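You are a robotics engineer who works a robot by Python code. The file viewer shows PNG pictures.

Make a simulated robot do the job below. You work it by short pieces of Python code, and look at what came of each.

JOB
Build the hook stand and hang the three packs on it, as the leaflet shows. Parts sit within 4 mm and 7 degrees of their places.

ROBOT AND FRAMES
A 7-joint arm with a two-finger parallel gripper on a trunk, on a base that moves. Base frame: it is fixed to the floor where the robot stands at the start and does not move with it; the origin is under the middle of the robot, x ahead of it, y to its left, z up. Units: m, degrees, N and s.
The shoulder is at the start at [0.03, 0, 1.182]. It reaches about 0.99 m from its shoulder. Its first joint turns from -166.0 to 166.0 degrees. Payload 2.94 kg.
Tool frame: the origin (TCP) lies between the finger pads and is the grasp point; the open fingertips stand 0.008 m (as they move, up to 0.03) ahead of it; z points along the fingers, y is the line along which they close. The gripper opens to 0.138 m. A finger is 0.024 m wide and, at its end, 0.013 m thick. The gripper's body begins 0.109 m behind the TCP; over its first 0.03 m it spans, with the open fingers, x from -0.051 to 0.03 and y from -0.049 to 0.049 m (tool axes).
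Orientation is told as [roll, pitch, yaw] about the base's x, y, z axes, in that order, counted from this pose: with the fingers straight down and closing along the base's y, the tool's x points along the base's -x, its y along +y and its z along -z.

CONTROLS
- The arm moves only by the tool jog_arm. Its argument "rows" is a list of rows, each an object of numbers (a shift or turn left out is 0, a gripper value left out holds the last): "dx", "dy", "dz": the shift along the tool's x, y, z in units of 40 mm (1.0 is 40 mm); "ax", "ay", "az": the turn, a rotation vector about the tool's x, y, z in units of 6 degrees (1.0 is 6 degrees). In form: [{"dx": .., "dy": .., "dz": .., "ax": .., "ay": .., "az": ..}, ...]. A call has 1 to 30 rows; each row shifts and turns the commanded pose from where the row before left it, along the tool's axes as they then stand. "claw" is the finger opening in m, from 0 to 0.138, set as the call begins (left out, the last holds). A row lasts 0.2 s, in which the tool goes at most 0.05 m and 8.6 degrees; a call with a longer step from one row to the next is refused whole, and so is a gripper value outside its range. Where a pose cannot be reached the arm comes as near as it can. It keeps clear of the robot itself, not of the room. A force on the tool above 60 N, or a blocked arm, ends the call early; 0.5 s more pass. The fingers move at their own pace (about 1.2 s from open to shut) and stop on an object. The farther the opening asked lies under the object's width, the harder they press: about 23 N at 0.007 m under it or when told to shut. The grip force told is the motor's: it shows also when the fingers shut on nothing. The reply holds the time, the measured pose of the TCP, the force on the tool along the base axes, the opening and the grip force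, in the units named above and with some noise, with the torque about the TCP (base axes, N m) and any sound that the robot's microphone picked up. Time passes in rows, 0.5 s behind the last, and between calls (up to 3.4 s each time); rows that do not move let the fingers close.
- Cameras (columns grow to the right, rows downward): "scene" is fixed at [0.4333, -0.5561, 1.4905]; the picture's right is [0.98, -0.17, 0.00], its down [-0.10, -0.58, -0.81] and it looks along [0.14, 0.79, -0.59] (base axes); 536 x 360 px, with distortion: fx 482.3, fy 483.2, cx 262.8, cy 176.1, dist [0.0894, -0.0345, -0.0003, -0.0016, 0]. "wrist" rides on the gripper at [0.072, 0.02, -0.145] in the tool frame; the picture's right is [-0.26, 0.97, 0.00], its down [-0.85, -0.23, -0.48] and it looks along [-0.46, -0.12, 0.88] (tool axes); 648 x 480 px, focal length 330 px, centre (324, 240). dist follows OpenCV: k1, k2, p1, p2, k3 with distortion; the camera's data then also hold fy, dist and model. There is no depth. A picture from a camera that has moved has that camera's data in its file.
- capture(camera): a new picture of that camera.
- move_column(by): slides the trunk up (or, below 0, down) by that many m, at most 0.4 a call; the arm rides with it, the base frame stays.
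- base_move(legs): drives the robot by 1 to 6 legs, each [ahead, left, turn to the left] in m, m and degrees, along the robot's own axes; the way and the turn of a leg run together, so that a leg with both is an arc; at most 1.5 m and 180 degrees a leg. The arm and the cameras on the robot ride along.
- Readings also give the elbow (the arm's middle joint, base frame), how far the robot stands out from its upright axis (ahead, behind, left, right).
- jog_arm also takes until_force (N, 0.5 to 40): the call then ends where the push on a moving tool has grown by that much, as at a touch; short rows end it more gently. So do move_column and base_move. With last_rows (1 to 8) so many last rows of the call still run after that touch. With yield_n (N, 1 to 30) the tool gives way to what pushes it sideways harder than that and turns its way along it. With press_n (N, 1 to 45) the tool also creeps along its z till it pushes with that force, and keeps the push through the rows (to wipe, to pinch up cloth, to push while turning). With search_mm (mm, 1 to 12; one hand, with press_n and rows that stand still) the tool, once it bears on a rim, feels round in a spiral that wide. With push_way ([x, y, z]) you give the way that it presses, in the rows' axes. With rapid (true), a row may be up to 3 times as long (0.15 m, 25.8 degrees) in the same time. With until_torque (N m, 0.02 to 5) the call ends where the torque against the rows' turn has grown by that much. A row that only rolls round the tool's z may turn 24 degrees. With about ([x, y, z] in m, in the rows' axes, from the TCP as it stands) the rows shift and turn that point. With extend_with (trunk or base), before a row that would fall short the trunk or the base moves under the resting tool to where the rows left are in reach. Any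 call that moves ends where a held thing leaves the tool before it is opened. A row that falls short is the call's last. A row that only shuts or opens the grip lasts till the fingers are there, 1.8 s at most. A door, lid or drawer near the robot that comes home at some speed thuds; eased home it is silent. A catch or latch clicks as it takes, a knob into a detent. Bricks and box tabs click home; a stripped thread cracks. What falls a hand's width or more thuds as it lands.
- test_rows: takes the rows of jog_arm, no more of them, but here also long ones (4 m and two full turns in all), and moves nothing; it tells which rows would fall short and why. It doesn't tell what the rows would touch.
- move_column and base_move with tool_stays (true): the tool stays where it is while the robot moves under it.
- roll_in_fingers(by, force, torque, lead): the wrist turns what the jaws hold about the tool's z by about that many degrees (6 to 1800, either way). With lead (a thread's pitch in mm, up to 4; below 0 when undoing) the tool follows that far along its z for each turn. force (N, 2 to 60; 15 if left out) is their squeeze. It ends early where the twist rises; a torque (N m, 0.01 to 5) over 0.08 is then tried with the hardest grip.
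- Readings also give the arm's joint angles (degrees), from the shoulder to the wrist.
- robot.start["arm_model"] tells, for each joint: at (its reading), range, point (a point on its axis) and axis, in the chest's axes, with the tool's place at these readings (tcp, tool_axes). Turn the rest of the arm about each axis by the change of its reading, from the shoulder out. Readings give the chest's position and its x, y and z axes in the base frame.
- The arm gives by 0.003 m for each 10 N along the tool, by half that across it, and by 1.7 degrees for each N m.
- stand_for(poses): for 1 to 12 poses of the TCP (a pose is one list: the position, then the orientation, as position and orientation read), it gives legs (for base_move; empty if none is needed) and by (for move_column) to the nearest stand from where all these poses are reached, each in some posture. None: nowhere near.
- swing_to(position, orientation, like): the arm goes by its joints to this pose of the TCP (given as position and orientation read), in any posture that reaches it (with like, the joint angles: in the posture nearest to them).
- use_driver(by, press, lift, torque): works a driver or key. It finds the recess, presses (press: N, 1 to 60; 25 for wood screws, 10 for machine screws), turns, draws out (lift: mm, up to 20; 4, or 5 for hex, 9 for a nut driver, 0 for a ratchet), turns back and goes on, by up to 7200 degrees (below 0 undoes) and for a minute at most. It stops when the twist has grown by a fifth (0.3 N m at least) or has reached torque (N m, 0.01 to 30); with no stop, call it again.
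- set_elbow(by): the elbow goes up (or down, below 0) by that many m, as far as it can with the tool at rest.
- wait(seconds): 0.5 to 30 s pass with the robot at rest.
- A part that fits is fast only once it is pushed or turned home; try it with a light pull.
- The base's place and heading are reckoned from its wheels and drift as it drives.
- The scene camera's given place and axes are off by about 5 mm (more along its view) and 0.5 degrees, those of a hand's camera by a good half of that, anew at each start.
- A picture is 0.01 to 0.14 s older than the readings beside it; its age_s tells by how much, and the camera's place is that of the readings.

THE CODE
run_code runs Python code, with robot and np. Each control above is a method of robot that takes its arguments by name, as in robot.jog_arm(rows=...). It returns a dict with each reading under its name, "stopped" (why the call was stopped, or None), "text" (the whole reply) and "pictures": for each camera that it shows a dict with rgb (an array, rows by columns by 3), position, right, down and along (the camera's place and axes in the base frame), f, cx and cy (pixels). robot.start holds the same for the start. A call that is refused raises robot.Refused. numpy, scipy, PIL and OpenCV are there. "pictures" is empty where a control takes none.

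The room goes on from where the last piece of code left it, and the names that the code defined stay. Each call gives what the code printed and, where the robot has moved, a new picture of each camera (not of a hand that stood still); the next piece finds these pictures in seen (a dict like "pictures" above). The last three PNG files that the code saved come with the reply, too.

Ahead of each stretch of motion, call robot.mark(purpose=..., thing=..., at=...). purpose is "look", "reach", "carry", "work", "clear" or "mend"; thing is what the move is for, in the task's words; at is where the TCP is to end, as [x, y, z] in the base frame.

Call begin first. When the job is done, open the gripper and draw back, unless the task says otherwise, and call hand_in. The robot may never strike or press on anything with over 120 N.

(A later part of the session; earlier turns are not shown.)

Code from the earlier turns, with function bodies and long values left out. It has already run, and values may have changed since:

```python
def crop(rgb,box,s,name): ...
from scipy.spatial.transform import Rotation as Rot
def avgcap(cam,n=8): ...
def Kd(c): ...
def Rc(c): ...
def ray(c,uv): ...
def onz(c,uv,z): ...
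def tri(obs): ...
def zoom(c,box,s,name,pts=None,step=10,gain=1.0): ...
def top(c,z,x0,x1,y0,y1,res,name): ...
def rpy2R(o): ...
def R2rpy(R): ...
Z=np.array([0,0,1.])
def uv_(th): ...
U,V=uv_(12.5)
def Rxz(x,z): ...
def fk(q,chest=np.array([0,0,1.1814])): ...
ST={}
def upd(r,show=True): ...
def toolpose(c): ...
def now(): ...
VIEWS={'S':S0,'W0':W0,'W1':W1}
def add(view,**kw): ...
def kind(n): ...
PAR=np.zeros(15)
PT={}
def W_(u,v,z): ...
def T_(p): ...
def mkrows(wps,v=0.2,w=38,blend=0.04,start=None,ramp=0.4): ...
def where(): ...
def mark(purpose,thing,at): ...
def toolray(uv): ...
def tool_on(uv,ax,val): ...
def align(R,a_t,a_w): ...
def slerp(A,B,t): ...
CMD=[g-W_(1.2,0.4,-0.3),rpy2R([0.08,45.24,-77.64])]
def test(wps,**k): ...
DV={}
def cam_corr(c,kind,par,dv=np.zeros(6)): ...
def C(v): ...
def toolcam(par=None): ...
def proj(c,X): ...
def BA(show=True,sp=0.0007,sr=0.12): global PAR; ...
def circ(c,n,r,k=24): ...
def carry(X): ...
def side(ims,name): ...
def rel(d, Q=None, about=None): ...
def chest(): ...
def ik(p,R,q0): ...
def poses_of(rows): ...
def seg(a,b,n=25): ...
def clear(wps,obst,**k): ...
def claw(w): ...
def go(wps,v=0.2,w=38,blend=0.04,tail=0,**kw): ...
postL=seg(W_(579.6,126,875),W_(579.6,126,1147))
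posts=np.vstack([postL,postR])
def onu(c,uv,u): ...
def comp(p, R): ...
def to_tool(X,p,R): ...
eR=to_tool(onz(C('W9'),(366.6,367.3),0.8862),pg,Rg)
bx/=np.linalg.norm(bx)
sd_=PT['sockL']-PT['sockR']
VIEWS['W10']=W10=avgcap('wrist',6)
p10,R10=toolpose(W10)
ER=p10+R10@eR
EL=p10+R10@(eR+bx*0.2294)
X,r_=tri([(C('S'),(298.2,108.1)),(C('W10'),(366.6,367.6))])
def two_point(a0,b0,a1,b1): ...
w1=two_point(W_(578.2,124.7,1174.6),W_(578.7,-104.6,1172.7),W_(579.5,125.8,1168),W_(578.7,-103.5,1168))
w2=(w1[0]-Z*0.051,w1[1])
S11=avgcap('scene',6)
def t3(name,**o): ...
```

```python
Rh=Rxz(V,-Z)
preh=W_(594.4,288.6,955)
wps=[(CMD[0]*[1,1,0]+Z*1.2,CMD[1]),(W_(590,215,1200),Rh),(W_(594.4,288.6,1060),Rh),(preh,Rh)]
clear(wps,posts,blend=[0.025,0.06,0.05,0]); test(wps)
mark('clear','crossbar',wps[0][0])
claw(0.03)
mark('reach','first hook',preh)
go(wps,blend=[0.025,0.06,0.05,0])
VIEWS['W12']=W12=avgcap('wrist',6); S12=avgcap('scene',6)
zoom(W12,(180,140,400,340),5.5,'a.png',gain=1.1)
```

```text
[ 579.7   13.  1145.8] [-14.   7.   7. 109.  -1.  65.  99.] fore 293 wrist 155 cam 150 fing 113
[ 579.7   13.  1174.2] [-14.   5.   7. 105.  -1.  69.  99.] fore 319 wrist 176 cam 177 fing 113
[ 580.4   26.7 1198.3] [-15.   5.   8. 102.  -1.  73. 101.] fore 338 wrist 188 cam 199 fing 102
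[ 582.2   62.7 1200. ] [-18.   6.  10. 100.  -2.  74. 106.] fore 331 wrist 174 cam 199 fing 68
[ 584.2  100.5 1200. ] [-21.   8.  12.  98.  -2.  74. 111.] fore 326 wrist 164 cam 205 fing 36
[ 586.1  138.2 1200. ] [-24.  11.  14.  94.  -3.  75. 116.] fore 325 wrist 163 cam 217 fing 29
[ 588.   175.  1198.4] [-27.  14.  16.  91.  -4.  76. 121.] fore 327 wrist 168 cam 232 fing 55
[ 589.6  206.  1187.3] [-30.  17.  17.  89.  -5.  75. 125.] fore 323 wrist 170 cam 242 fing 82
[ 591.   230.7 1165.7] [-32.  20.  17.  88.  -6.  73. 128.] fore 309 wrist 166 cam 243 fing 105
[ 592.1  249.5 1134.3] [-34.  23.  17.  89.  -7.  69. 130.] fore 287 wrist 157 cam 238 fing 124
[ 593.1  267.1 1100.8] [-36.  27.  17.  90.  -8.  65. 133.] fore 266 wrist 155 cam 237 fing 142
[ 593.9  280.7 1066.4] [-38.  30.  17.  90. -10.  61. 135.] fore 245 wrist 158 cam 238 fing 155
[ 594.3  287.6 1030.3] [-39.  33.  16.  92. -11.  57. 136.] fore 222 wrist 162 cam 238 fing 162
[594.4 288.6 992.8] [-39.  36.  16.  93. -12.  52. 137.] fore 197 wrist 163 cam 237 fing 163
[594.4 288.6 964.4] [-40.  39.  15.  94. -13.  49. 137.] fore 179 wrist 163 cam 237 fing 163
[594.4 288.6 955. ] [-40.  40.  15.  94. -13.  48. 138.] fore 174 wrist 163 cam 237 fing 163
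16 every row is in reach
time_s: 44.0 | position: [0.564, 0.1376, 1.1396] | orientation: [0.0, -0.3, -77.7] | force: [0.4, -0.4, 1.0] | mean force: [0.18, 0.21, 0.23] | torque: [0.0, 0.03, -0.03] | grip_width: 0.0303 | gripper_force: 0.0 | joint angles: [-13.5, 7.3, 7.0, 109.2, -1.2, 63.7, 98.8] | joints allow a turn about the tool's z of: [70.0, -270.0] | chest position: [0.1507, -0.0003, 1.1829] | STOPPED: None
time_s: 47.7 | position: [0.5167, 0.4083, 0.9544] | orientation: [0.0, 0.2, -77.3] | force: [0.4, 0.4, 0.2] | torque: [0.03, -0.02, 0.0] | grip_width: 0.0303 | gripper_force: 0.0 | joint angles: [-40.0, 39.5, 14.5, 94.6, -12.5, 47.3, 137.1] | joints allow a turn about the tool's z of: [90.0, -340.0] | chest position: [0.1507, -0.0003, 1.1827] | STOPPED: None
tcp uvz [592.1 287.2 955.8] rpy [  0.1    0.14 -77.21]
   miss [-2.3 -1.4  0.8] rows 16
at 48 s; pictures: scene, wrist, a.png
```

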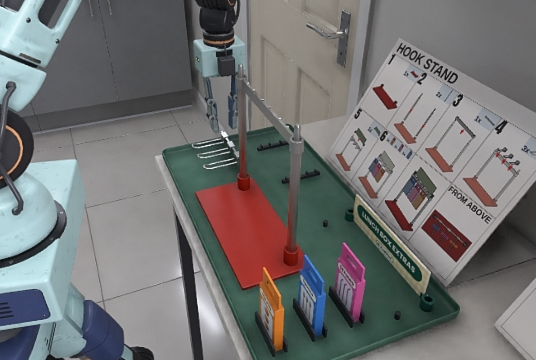

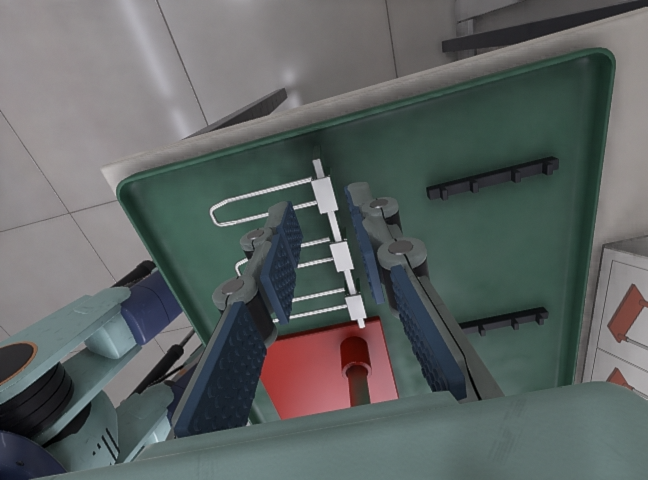

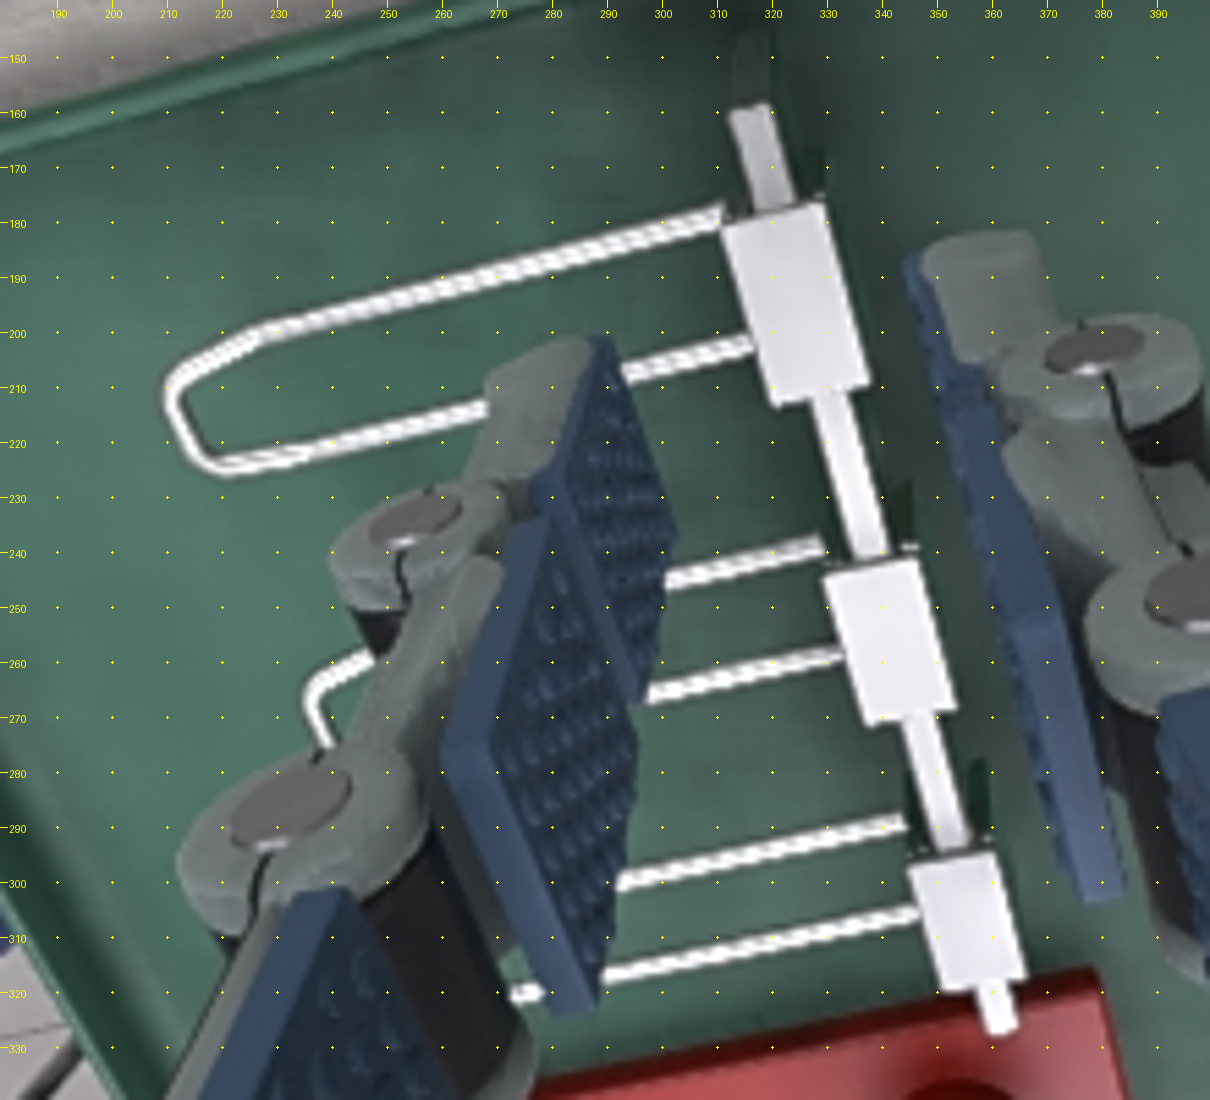

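```python
add('W12',hk3=(324.4,195.3),hk2=(341.5,256.6),hk1=(355.7,307.6),rackend=(362,327.5),plFL=(379.7,318.3))
add('W10',sockL=(294.6,27.8),plNL=(210.2,31.3),hdrL=(448.3,133.9),hdrTL=(463.3,150),hdrTR=(472.2,288))
for v in ('W5','W9'): VIEWS.pop(v)
BA(show=['hk1','hk2','hk3','hdrL','hdrR','hdrTL','hdrTR','sockL','sockR'])
t3('tip3',W12=(213,217.3),W3=(53.2,121.5),W2=(115.8,127.5))
t3('bend3L',W12=(227,200.3),W3=(72.5,110.3),W2=(131,119))
gh=comp(PT['hk3']*[1,1,0]+Z*0.926-DV['W12'][:3],Rh)
mark('reach','first hook',gh[0])
go([gh],v=0.06)
Wa=avgcap('wrist',4)
if not ST['r']['stopped'] and np.linalg.norm(ST['r']['force'])<3:
    claw(0.0); pg,Rg=where(); Wb=avgcap('wrist',4)
    side([zoom(Wa,(180,150,380,300),3.3,'a.png'),zoom(Wb,(180,150,380,300),3.3,'a.png')],'a.png')
```

```text
scene [-0.4  4.2 -0.9] [ 0.26 -0.02 -0.34] hand [-0.6 -1.3  1.3] [-0.55  0.28 -0.07] sd [0.5 0.4 0.6] fing [11.9 27.1  5.8 27.1] cost 48.1
  W0 [ 0. -0.  0.] [-0.07  0.06 -0.02]
  W1 [-0.8  0.5 -0.5] [ 0.07  0.01 -0.01]
  W2 [-1.2  0.5 -0.1] [ 0.03 -0.    0.02]
  W3 [ 0.8 -0.4  0.3] [-0.01  0.01  0.04]
  W4 [ 0.  -0.3 -0.4] [-0.01  0.08  0.11]
  W6 [-0.3  0.2  0.1] [ 0.05 -0.01  0.01]
  W7 [ 0.2  0.3 -0. ] [0.   0.   0.03]
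  W8 [ 0.4 -0.6  0.3] [-0.04  0.02 -0.05]
  W10 [0.5 0.2 0.4] [ 0.03 -0.1  -0.11]
  W12 [-0.  -0.3  0.1] [-0.06 -0.02  0.  ]
sockL uvz [579.2 126.  902.8] {'S': [-0.1, 0.4], 'W0': [0.1, 0.1], 'W1': [-0.2, 0.3], 'W2': [-0.6, 0.3], 'W3': [0.1, 0.1], 'W6': [-0.0, -0.1], 'W7': [0.0, -0.0], 'W10': [0.1, -0.9]}
sockR uvz [ 578.5 -103.4  903.4] {'S': [0.3, -0.1], 'W0': [0.1, -0.0], 'W1': [-0.1, 0.3], 'W4': [-0.3, -0.0], 'W8': [0.0, 0.1]}
hdrR uvz [ 736.7 -268.2  885.7] {'S': [-0.1, 0.1], 'W0': [0.1, 0.1]}
hdrL uvz [737.9 -38.3 885.4] {'S': [0.1, -0.0], 'W0': [0.5, -0.1], 'W1': [0.1, 0.3], 'W7': [-0.2, -0.2], 'W10': [-0.0, 0.3]}
hdrTR uvz [ 737.3 -258.1  934.1] {'S': [-0.4, 0.2], 'W0': [-0.3, 0.0], 'W1': [0.1, 0.1], 'W4': [0.1, 0.0], 'W10': [0.2, -0.1]}
hk1 uvz [594.  199.2 908. ] {'S': [-0.0, -0.0], 'W0': [-0.1, 0.2], 'W2': [0.4, -0.0], 'W3': [-0.1, -0.3], 'W6': [-0.1, 0.4], 'W12': [-0.2, -0.2]}
hk2 uvz [594.1 244.3 908. ] {'S': [0.0, -0.0], 'W0': [-0.2, 0.0], 'W2': [0.1, -0.2], 'W3': [0.0, 0.1], 'W6': [-0.1, -0.1], 'W12': [-0.0, -0.0]}
hdrTL uvz [738.3 -48.9 933.7] {'W1': [-0.1, -0.4], 'S': [0.3, 0.2], 'W0': [0.2, -0.3], 'W7': [0.7, 0.2], 'W10': [-0.1, 0.3]}
hk3 uvz [594.1 289.4 907.7] {'W2': [-0.2, -0.1], 'S': [-0.1, 0.3], 'W3': [0.1, -0.1], 'W6': [0.1, 0.0], 'W12': [-0.0, 0.1]}
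tip3 [516.8 289.5 896.1] [[-0.2, 0.1], [-0.2, -0.2], [0.3, 0.2]]
bend3L [528.8 297.2 892.8] [[-0.6, 0.6], [0.6, -0.0], [0.2, -0.1]]
time_s: 48.9 | position: [0.5188, 0.4129, 0.9253] | orientation: [0.0, 0.2, -77.3] | force: [-0.4, -0.7, -0.1] | torque: [0.01, 0.02, -0.02] | grip_width: 0.0303 | gripper_force: 0.1 | joint angles: [-41.0, 42.9, 13.5, 94.2, -13.0, 44.3, 137.6] | joints allow a turn about the tool's z of: [80.0, -340.0] | chest position: [0.1507, -0.0002, 1.1827] | STOPPED: None
tcp uvz [594.  291.  926.1] rpy [  0.09   0.2  -77.3 ]
   miss [-2.4 -0.   1. ] rows 5
time_s: 49.7 | position: [0.519, 0.4129, 0.9252] | orientation: [0.0, 0.2, -77.3] | force: [1.1, 0.4, 0.7] | mean force: [0.02, 0.43, 0.09] | torque: [0.02, 0.0, -0.02] | grip_width: 0.0116 | gripper_force: 23.2 | joint angles: [-41.0, 42.9, 13.4, 94.2, -13.0, 44.2, 137.6] | joints allow a turn about the tool's z of: [80.0, -340.0] | chest position: [0.1508, -0.0003, 1.1827] | STOPPED: None
tcp uvz [594.2 291.  926. ] rpy [  0.13   0.2  -77.31]
at 50 s; pictures: scene, wrist, a.png
```

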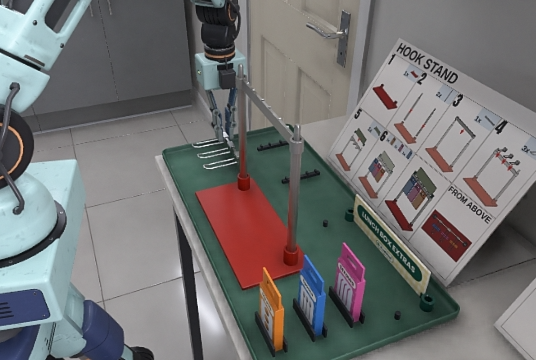

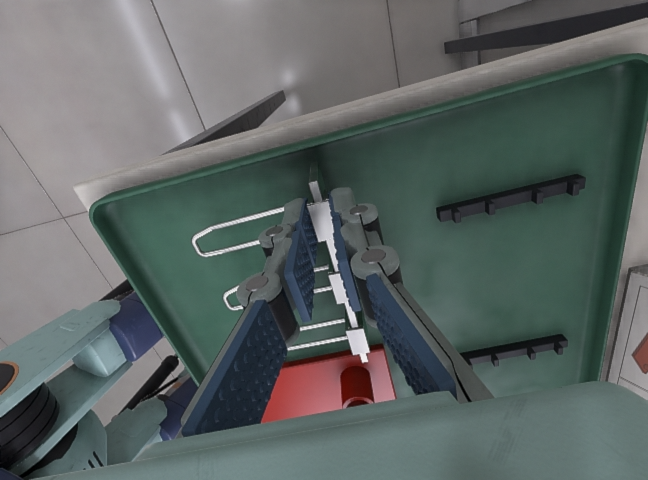

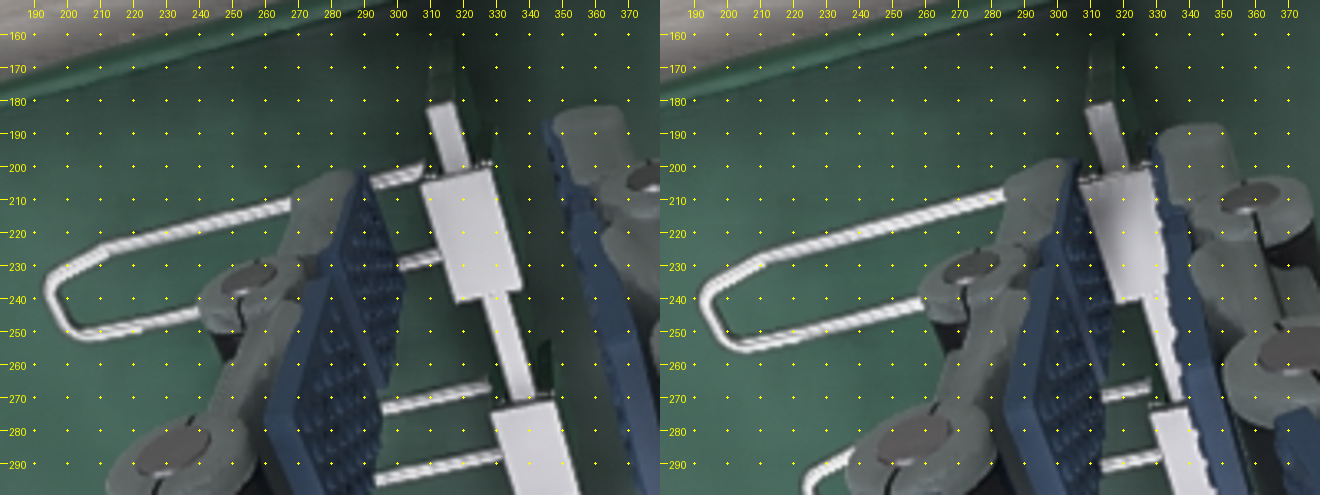

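```python
def hook_in_tool(uvs): return [tool_on(uv,2,z).round(1) for uv,z in uvs]
print(hook_in_tool([((317.5,241.5),0.018),((308,204.7),0.018),((328,201),0.018),((195.8,247),0.0265)]))
Rbar_=Rxz(sd_,-Z)
tgt=W_(579,11.2-68+1.3,1170)
wps=[(CMD[0]+Z*0.09,CMD[1]),(W_(588,200,1205),Rbar_),(tgt*[1,1,0]+Z*1.205,Rbar_),(tgt,Rbar_)]
mark('carry','first hook',tgt)
go(wps,blend=[0.04,0.05,0.03,0])
Wc=avgcap('wrist',6); Sc=avgcap('scene',10)
zoom(Wc,(250,110,400,290),6,'a.png',gain=1.1)
zoom(Sc,(215,70,315,150),11,'b.png',step=5,gain=1.1)
```

```text
[array([-11.9,  -6.2,  18. ]), array([10.5, -5.1, 18. ]), array([ 9.7,  5.6, 18. ]), array([ -0.9, -77.5,  26.5])]
time_s: 53.5 | position: [0.5786, 0.0703, 1.1676] | orientation: [0.0, 0.2, -77.3] | force: [0.5, -0.5, 0.0] | torque: [0.01, 0.01, 0.01] | grip_width: 0.0116 | gripper_force: 23.1 | joint angles: [-9.6, 5.1, 0.3, 106.7, 0.2, 68.1, 87.1] | joints allow a turn about the tool's z of: [80.0, -260.0] | chest position: [0.1508, -0.0003, 1.1827] | STOPPED: None
tcp uvz [ 578.7  -57.1 1169. ] rpy [  0.14   0.1  -77.23]
   miss [-0.3 -1.6 -1. ] rows 17
at 54 s; pictures: scene, wrist, a.png, b.png
```

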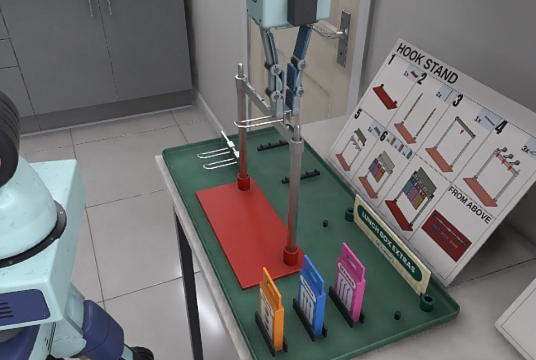

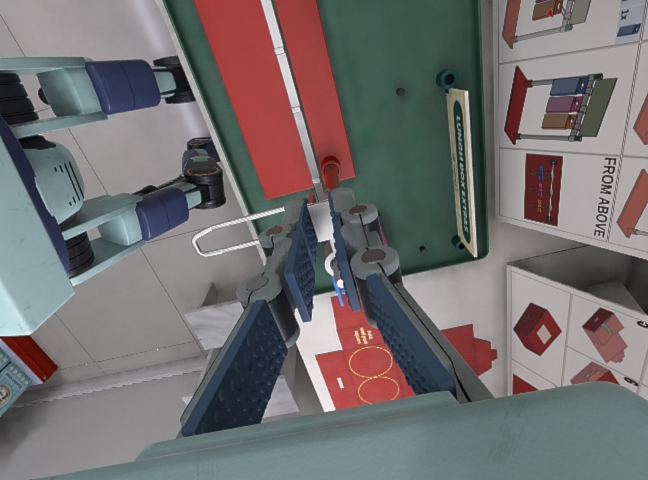

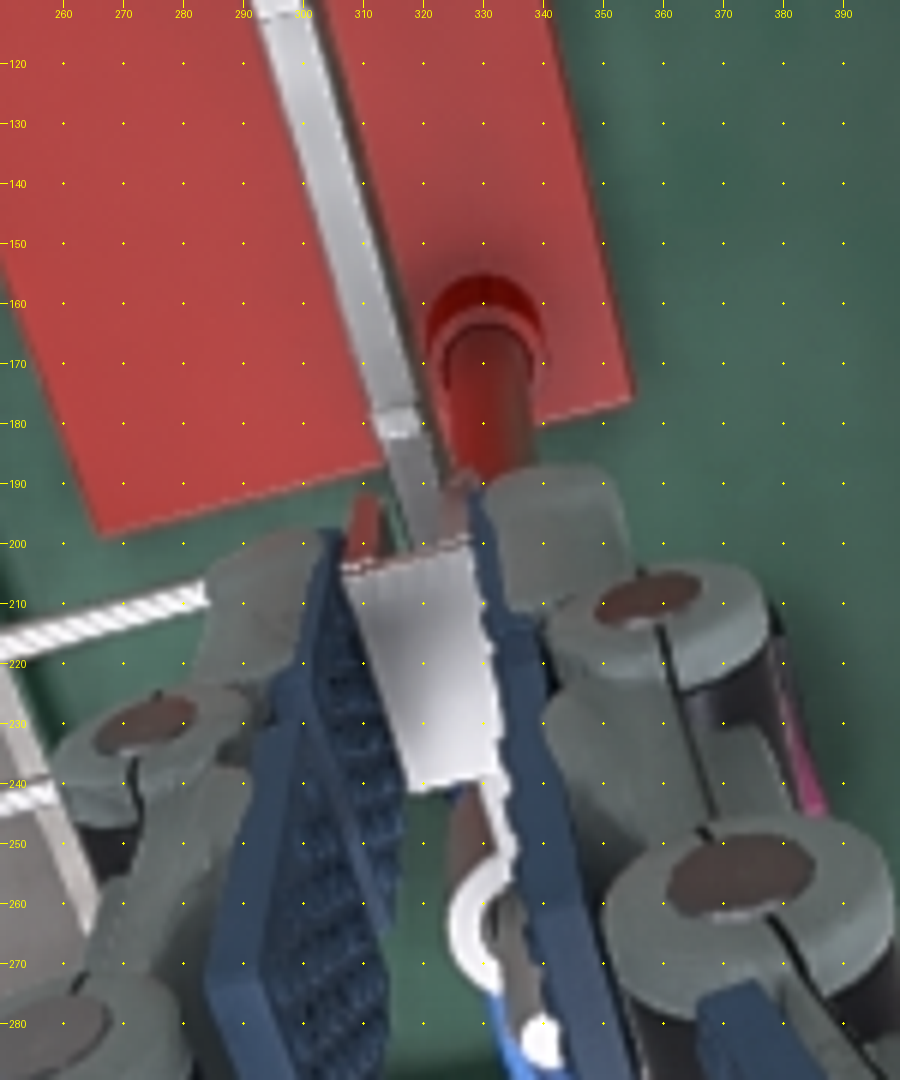

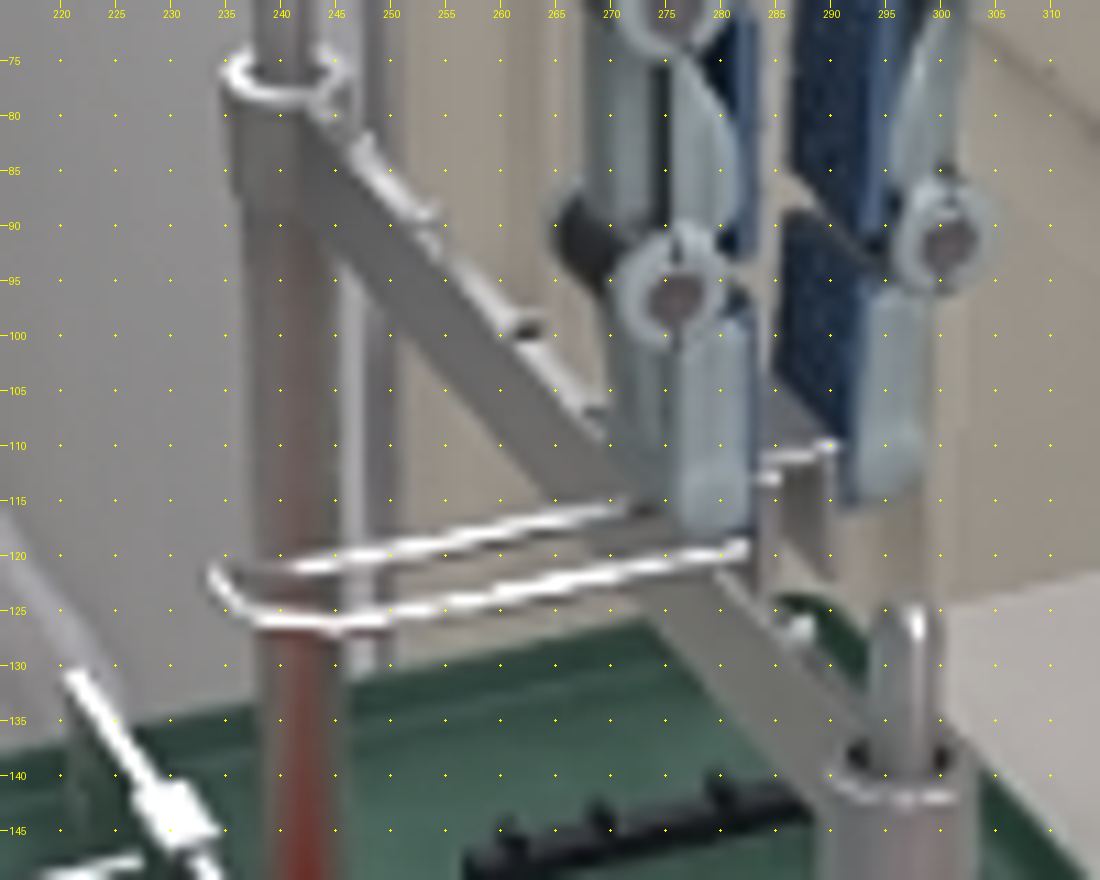

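```python
def CC(c): return cam_corr(c,'W',PAR)
pc,Rc_=toolpose(Wc)
for uv in [(315.8,180),(296,110)]: print('pip',T_(onz(CC(Wc),uv,1.1255)))
print('pin',T_(onz(CC(Wc),(340.3,283),1.1465)))
print('clip top',T_(pc+Rc_@[-0.001,0,0.018]),'legs',tool_on((310.3,192.5),2,0.038),tool_on((326.5,188.5),2,0.038))
zoom(Wc,(250,0,340,130),8,'a.png',gain=1.1)
```

```text
pip [ 578.6  -42.5 1125.5]
pip [ 578.7   -2.8 1125.5]
pin [ 577.8 -102.8 1146.5]
clip top [ 578.7  -58.1 1151. ] legs [ 9.8931 -4.6014 38.    ] [ 9.7644  5.0681 38.    ]
at 54 s; pictures: a.png
```

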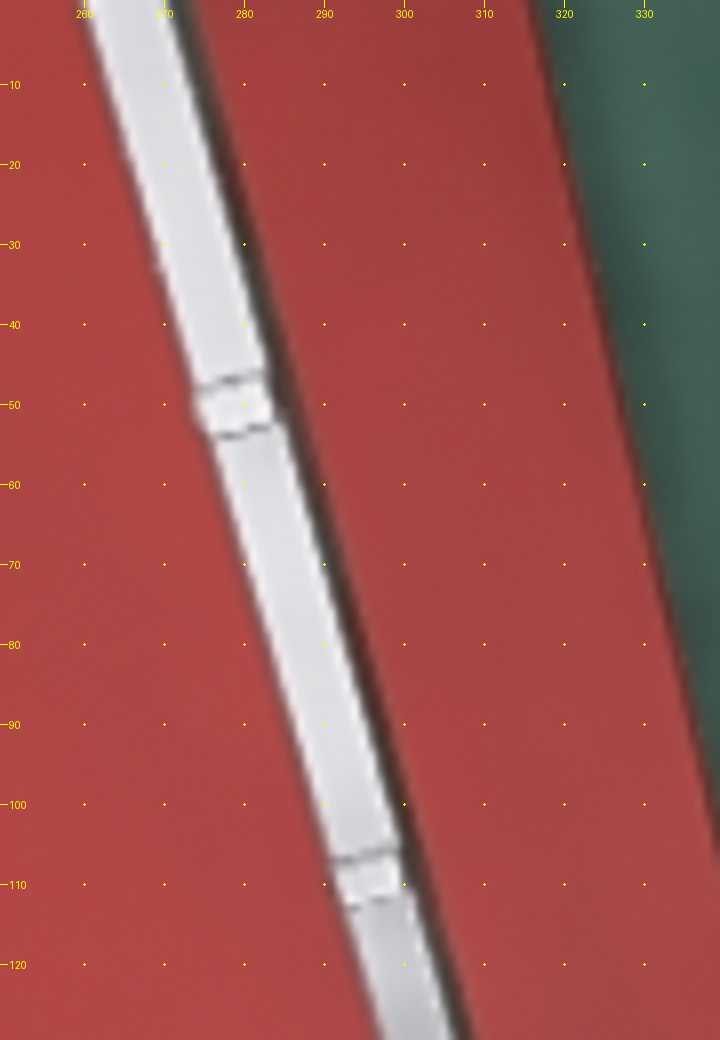

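```python
Qz=lambda a: Rot.from_euler('z',a,degrees=True).as_matrix()
w1=rel(W_(-0.3,1.6,-5),Qz(-0.4)); w2=(w1[0]-Z*0.025,w1[1])
mark('carry','first hook',w2[0]+Z*0.005)
go([w1,w2],v=0.025,blend=0.002,until_force=6)
Sd=avgcap('scene',8)
zoom(Sd,(215,90,315,170),11,'b.png',step=5,gain=1.1)
```

```text
time_s: 55.9 | position: [0.5775, 0.0706, 1.1437] | orientation: [0.1, 0.2, -77.8] | force: [-0.1, 0.6, 1.3] | torque: [0.01, 0.01, -0.02] | grip_width: 0.0116 | gripper_force: 22.9 | joint angles: [-9.8, 6.3, 0.4, 109.6, 0.2, 64.0, 87.9] | joints allow a turn about the tool's z of: [80.0, -260.0] | chest position: [0.1507, -0.0003, 1.1827] | stopped in row 9: the force on the tool changed by as much as was asked; the commanded pose now lies on the row's line, as far along as the tool got | STOPPED: stopped in row 9: the force on the tool changed by as much as was asked; the commanded pose now lies on the row's line, as far along as the tool got
tcp uvz [ 578.   -56.9 1144.6] rpy [  0.12   0.25 -77.77]
   miss [-0.7 -3.   4.6] rows 9
at 56 s; pictures: scene, wrist, b.png
```

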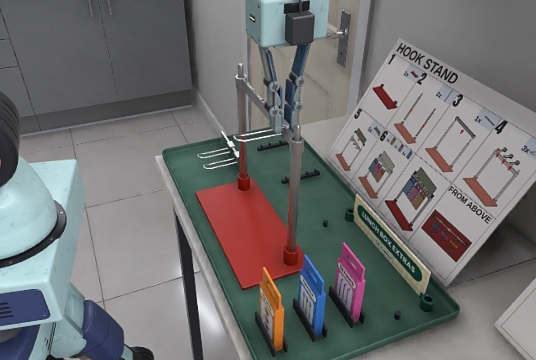

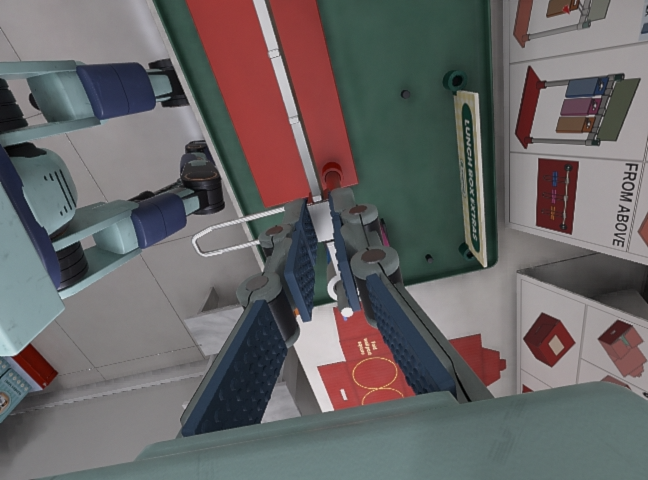

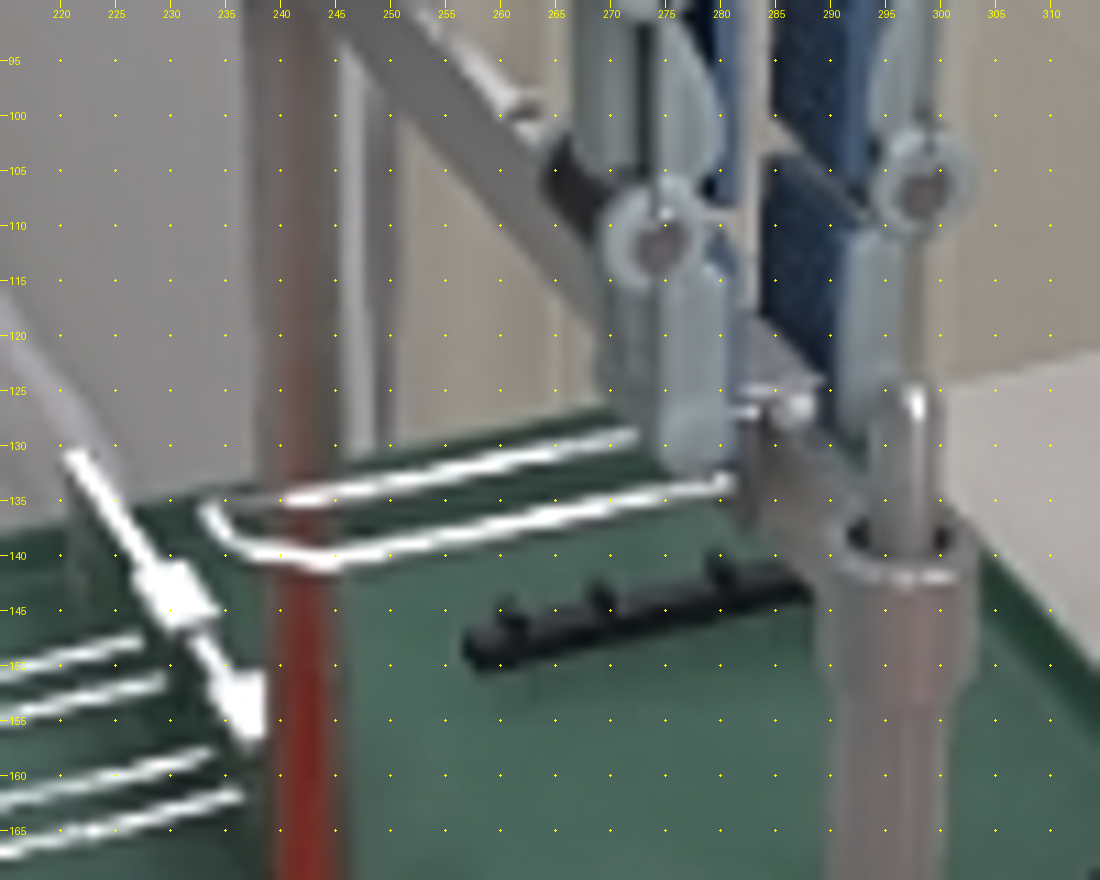

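```python
g2=W_(596.4,245.2,925.3)
wps=[(CMD[0]*[1,1,0]+Z*1.2,CMD[1]),(W_(590,205,1200),Rh),(g2*[1,1,0]+Z*1.09,Rh),(g2,Rh)]
clear(wps,postL,blend=[0.025,0.05,0.05,0])
mark('clear','first hook',wps[0][0])
claw(0.03)
mark('reach','second hook',g2)
go(wps,blend=[0.025,0.05,0.05,0])
Wa=avgcap('wrist',4); Sa=avgcap('scene',10)
zoom(Wa,(180,150,400,330),5,'a.png')
zoom(Sa,(180,0,320,170),6.5,'b.png',gain=1.2)
```

```text
[ 578.7  -53.9 1154.6] [-10.   6.   0. 108.  -0.  66.  89.] fore 332 wrist 214 cam 188 fing 180
[ 578.7  -53.  1183.5] [-10.   4.   1. 105.  -0.  71.  89.] fore 357 wrist 231 cam 212 fing 179
[ 579.8  -29.7 1200. ] [-12.   4.   2. 103.  -0.  73.  92.] fore 360 wrist 225 cam 216 fing 158
[ 581.5   10.  1200. ] [-15.   5.   5. 102.  -0.  73.  98.] fore 345 wrist 199 cam 204 fing 119
[ 583.2   49.7 1200. ] [-18.   6.   7. 100.  -1.  74. 103.] fore 334 wrist 179 cam 200 fing 80
[ 585.    89.4 1200. ] [-22.   8.   9.  98.  -1.  74. 109.] fore 327 wrist 166 cam 203 fing 45
[ 586.7  129.2 1200. ] [-25.  10.  11.  95.  -2.  75. 114.] fore 325 wrist 162 cam 214 fing 26
[ 588.4  168.3 1199.1] [-28.  13.  13.  92.  -3.  76. 119.] fore 327 wrist 167 cam 230 fing 49
[ 590.3  199.2 1186.5] [-31.  16.  14.  90.  -4.  75. 123.] fore 320 wrist 166 cam 237 fing 75
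[ 592.4  219.7 1159.1] [-33.  19.  15.  90.  -5.  71. 126.] fore 299 wrist 154 cam 231 fing 95
[ 594.5  233.1 1121.9] [-34.  22.  15.  92.  -6.  66. 128.] fore 270 wrist 137 cam 218 fing 108
[ 595.9  241.8 1083.8] [-35.  25.  15.  94.  -7.  61. 129.] fore 239 wrist 126 cam 208 fing 117
[ 596.4  245.2 1044.6] [-36.  29.  14.  96.  -8.  56. 130.] fore 208 wrist 121 cam 199 fing 120
[ 596.4  245.2 1004.8] [-36.  32.  14.  98.  -9.  51. 131.] fore 177 wrist 120 cam 195 fing 120
[596.4 245.2 965.1] [-37.  36.  13. 100. -10.  46. 132.] fore 150 wrist 120 cam 195 fing 120
[596.4 245.2 935.2] [-38.  39.  12. 100. -11.  42. 133.] fore 132 wrist 120 cam 195 fing 120
[596.4 245.2 925.3] [-38.  40.  12. 100. -11.  41. 133.] fore 126 wrist 120 cam 195 fing 120
time_s: 56.6 | position: [0.5775, 0.0706, 1.1437] | orientation: [0.1, 0.2, -77.8] | force: [0.9, -0.1, 0.2] | mean force: [0.03, -0.13, -0.13] | torque: [0.02, -0.01, 0.02] | grip_width: 0.0302 | gripper_force: 0.0 | joint angles: [-9.8, 6.3, 0.4, 109.6, 0.2, 64.0, 87.9] | joints allow a turn about the tool's z of: [80.0, -260.0] | chest position: [0.1507, -0.0003, 1.1827] | STOPPED: None
time_s: 60.4 | position: [0.5286, 0.3677, 0.9243] | orientation: [0.1, 0.2, -77.4] | force: [-0.5, 0.5, 0.4] | torque: [0.01, -0.04, 0.0] | grip_width: 0.0302 | gripper_force: 0.4 | joint angles: [-38.9, 39.4, 10.0, 100.7, -9.6, 40.4, 131.4] | joints allow a turn about the tool's z of: [90.0, -340.0] | chest position: [0.1507, -0.0002, 1.1827] | STOPPED: None
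tcp uvz [594.6 242.6 925.4] rpy [  0.2    0.21 -77.35]
   miss [-1.8 -2.6  0.1] rows 17
at 60 s; pictures: scene, wrist, a.png, b.png
```

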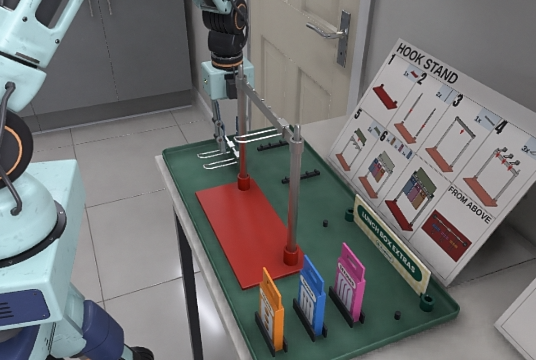

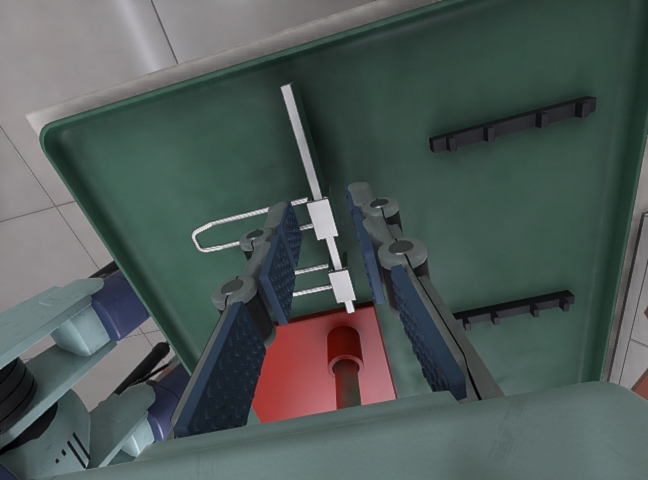

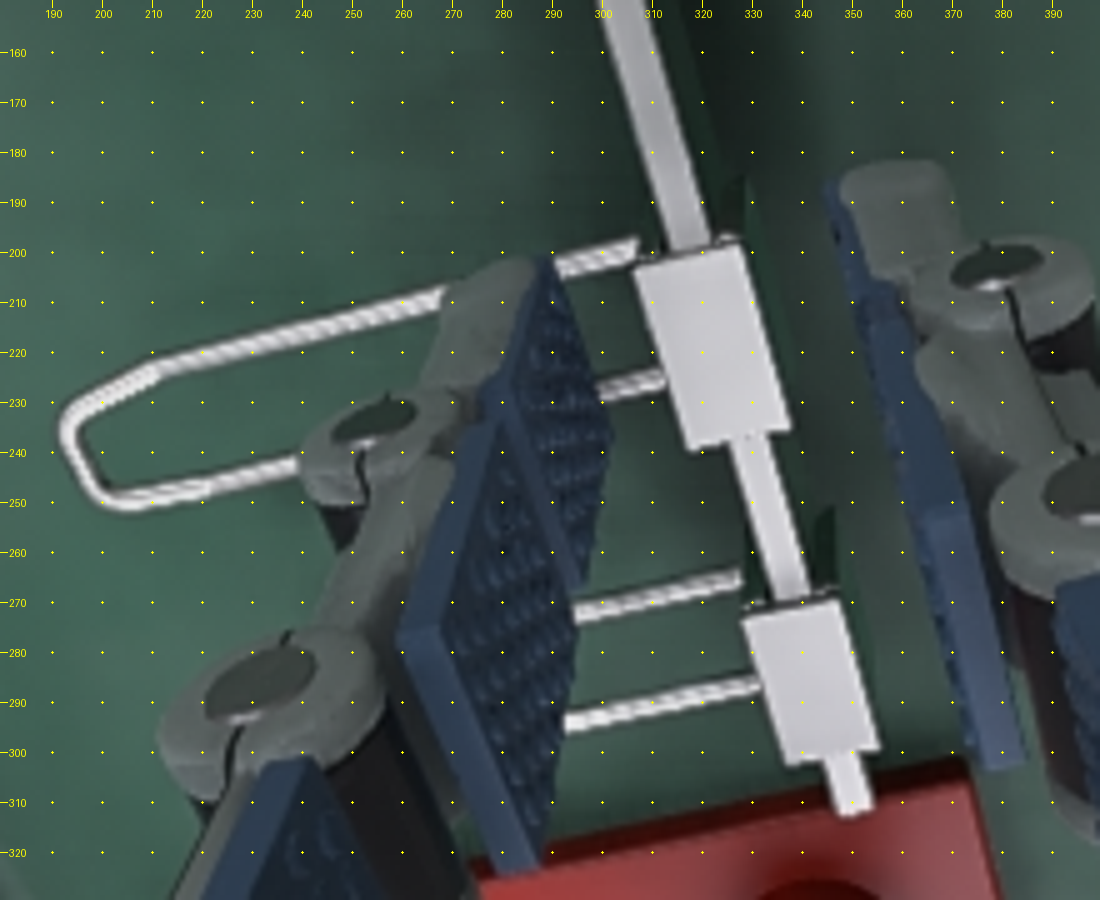

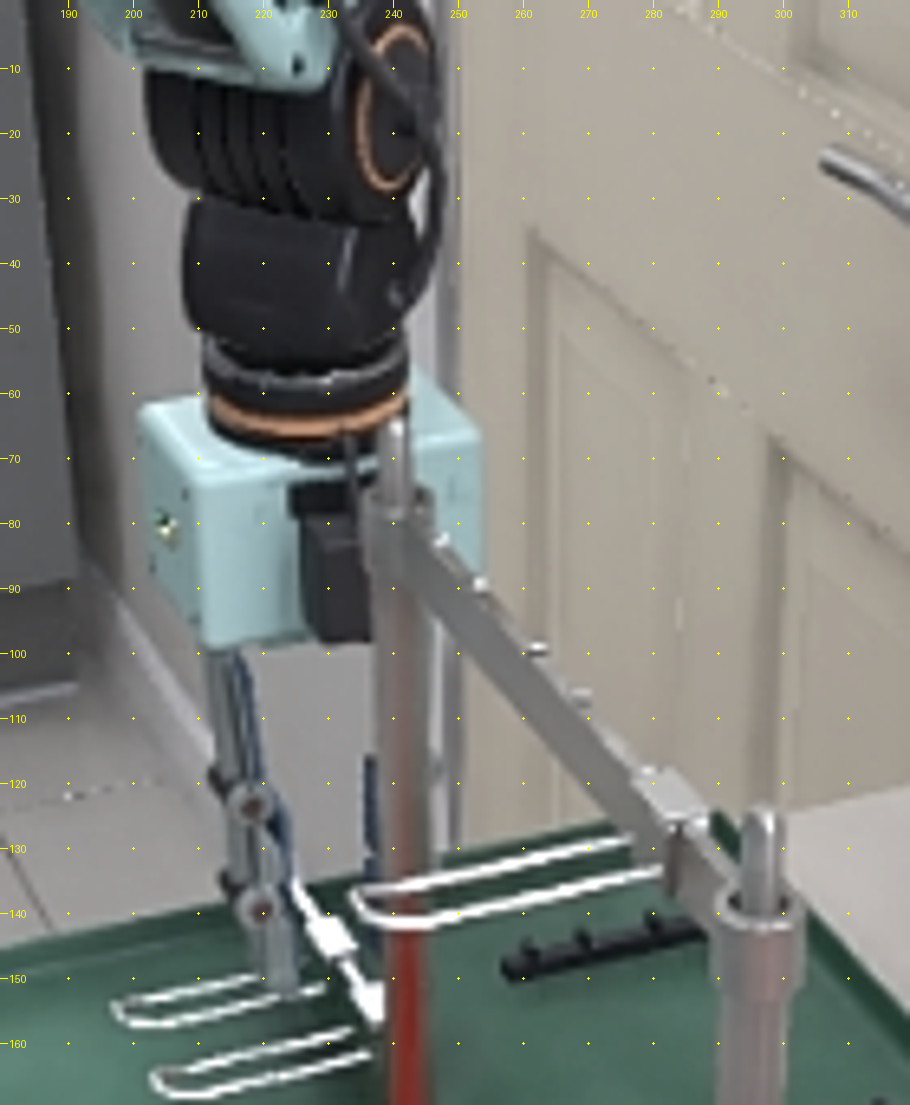

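```python
claw(0.0); pg,Rg=where()
tgt=W_(579,12.8,1169)
Rh2=Qz(-0.35)@Rbar_
wps=[(CMD[0]+Z*0.15,CMD[1]),(W_(588,195,1205),Rh2),(tgt*[1,1,0]+Z*1.205,Rh2),(tgt,Rh2)]
mark('carry','second hook',tgt)
go(wps,blend=[0.04,0.05,0.03,0])
Wc=avgcap('wrist',6); Sc=avgcap('scene',10)
zoom(Wc,(250,90,400,290),6,'a.png',gain=1.1)
zoom(Sc,(205,60,305,150),11,'b.png',step=5,gain=1.1)
```

```text
time_s: 61.1 | position: [0.5288, 0.3678, 0.9243] | orientation: [0.2, 0.3, -77.4] | force: [0.0, -0.5, 0.1] | mean force: [0.14, 0.02, 0.32] | torque: [0.01, -0.05, -0.04] | grip_width: 0.0121 | gripper_force: 22.8 | joint angles: [-39.0, 39.4, 10.0, 100.7, -9.6, 40.4, 131.4] | joints allow a turn about the tool's z of: [90.0, -340.0] | chest position: [0.1508, -0.0003, 1.1827] | STOPPED: None
tcp uvz [594.9 242.6 925.3] rpy [  0.24   0.22 -77.36]
time_s: 64.6 | position: [0.5623, 0.1365, 1.1684] | orientation: [-0.1, 0.3, -77.8] | force: [0.1, 0.7, -0.6] | torque: [0.02, -0.01, 0.0] | grip_width: 0.0121 | gripper_force: 23.3 | joint angles: [-16.7, 5.5, 3.2, 106.2, -0.1, 68.4, 97.6] | joints allow a turn about the tool's z of: [70.0, -270.0] | chest position: [0.1501, -0.0011, 1.1823] | STOPPED: None
tcp uvz [ 577.7   10.5 1168.2] rpy [ -0.05   0.15 -77.75]
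   miss [-1.3 -2.3 -0.8] rows 15
at 65 s; pictures: scene, wrist, a.png, b.png
```

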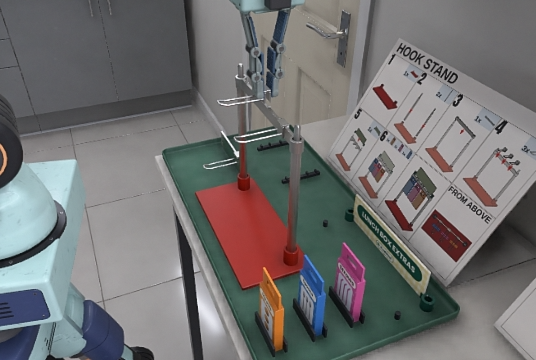

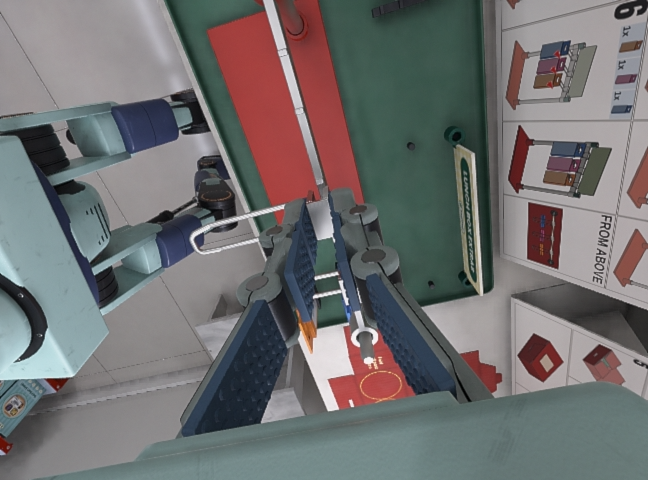

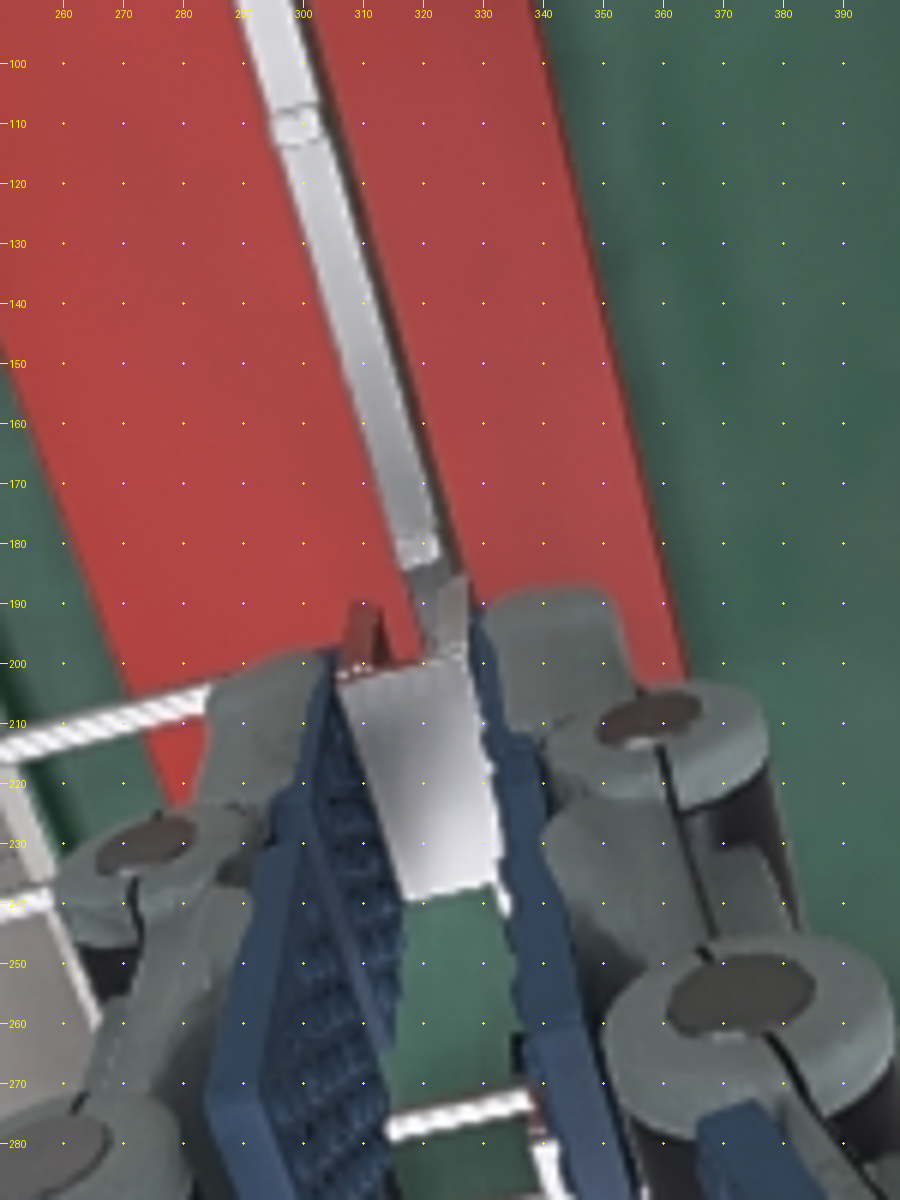

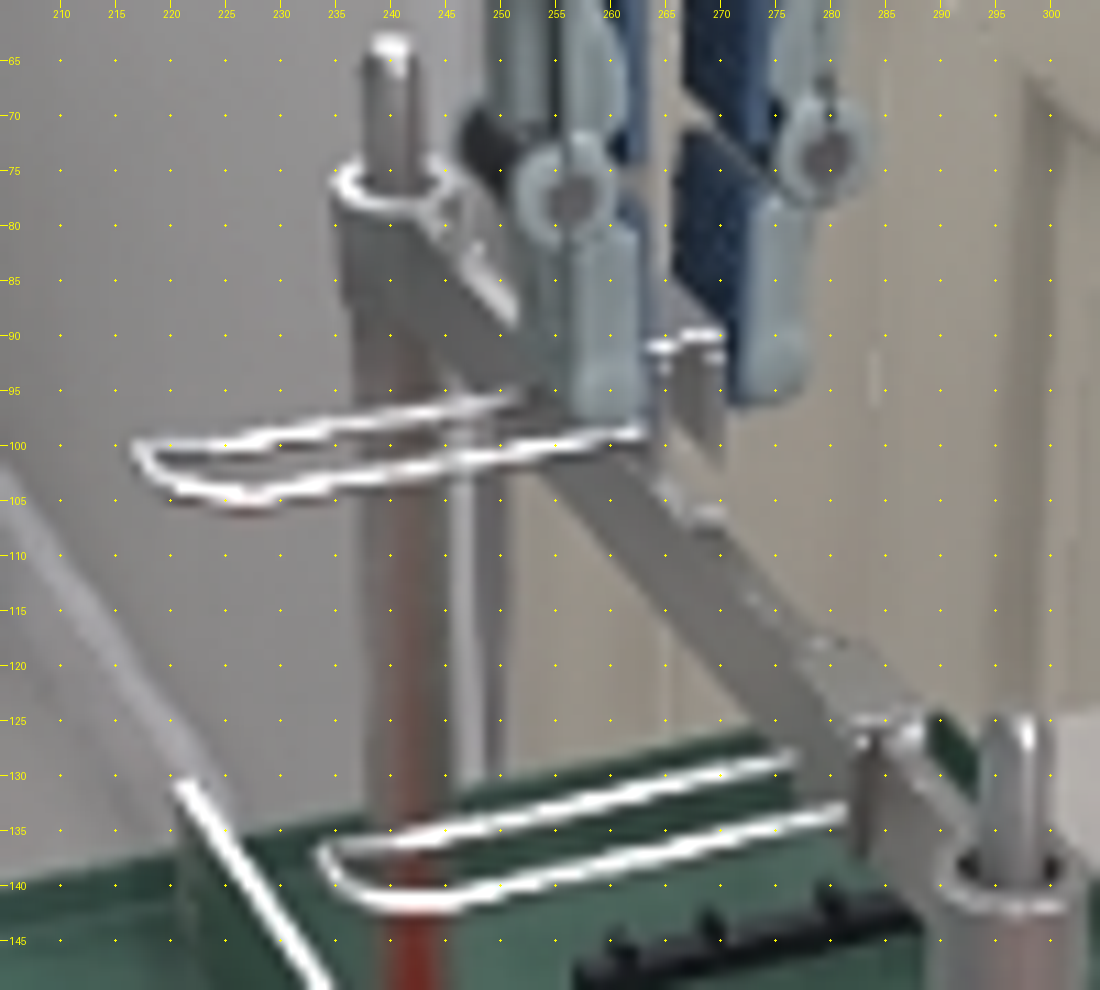

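```python
pc,Rc_=toolpose(Wc)
pip=onz(CC(Wc),(319,181),1.1255); print(T_(pip),T_(onz(CC(Wc),(298.8,110.3),1.1255)))
legs=(tool_on((310.3,190),2,0.0375)+tool_on((325.8,185.5),2,0.0375))/2e3; print(legs)
clip=pc+Rc_@(legs-[0.011,0,0]); d=(pip-V*0.014-clip)*[1,1,0]; print(T_(clip),T_(d))
w1=rel(d+V*0.0004-Z*0.004); w2=(w1[0]-Z*0.026,w1[1])
mark('carry','second hook',w2[0]+Z*0.005)
go([w1,w2],v=0.025,blend=0.002,until_force=6)
Sd=avgcap('scene',8); Wd=avgcap('wrist',4)
zoom(Sd,(205,70,305,150),11,'b.png',step=5,gain=1.1)
zoom(Wd,(280,160,370,260),8,'a.png',gain=1.1)
```

```text
[ 579.4   24.4 1125.5] [ 579.6   64.4 1125.5]
[0.0116 0.0005 0.0375]
[ 578.2   11.3 1130.7] [ 1.2 -0.9 -0. ]
time_s: 67.0 | position: [0.5639, 0.136, 1.143] | orientation: [-0.2, 0.3, -77.8] | force: [-0.4, -0.6, 1.3] | torque: [-0.03, 0.0, -0.02] | grip_width: 0.0121 | gripper_force: 23.2 | joint angles: [-16.6, 7.1, 3.1, 108.7, -0.1, 64.3, 97.5] | joints allow a turn about the tool's z of: [70.0, -270.0] | chest position: [0.1502, -0.0011, 1.1823] | stopped in row 9: the force on the tool changed by as much as was asked; the commanded pose now lies on the row's line, as far along as the tool got | STOPPED: stopped in row 9: the force on the tool changed by as much as was asked; the commanded pose now lies on the row's line, as far along as the tool got
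tcp uvz [ 578.3   10.5 1142.3] rpy [ -0.14   0.29 -77.82]
   miss [-1.9 -1.8  3.3] rows 9
at 67 s; pictures: scene, wrist, b.png, a.png
```

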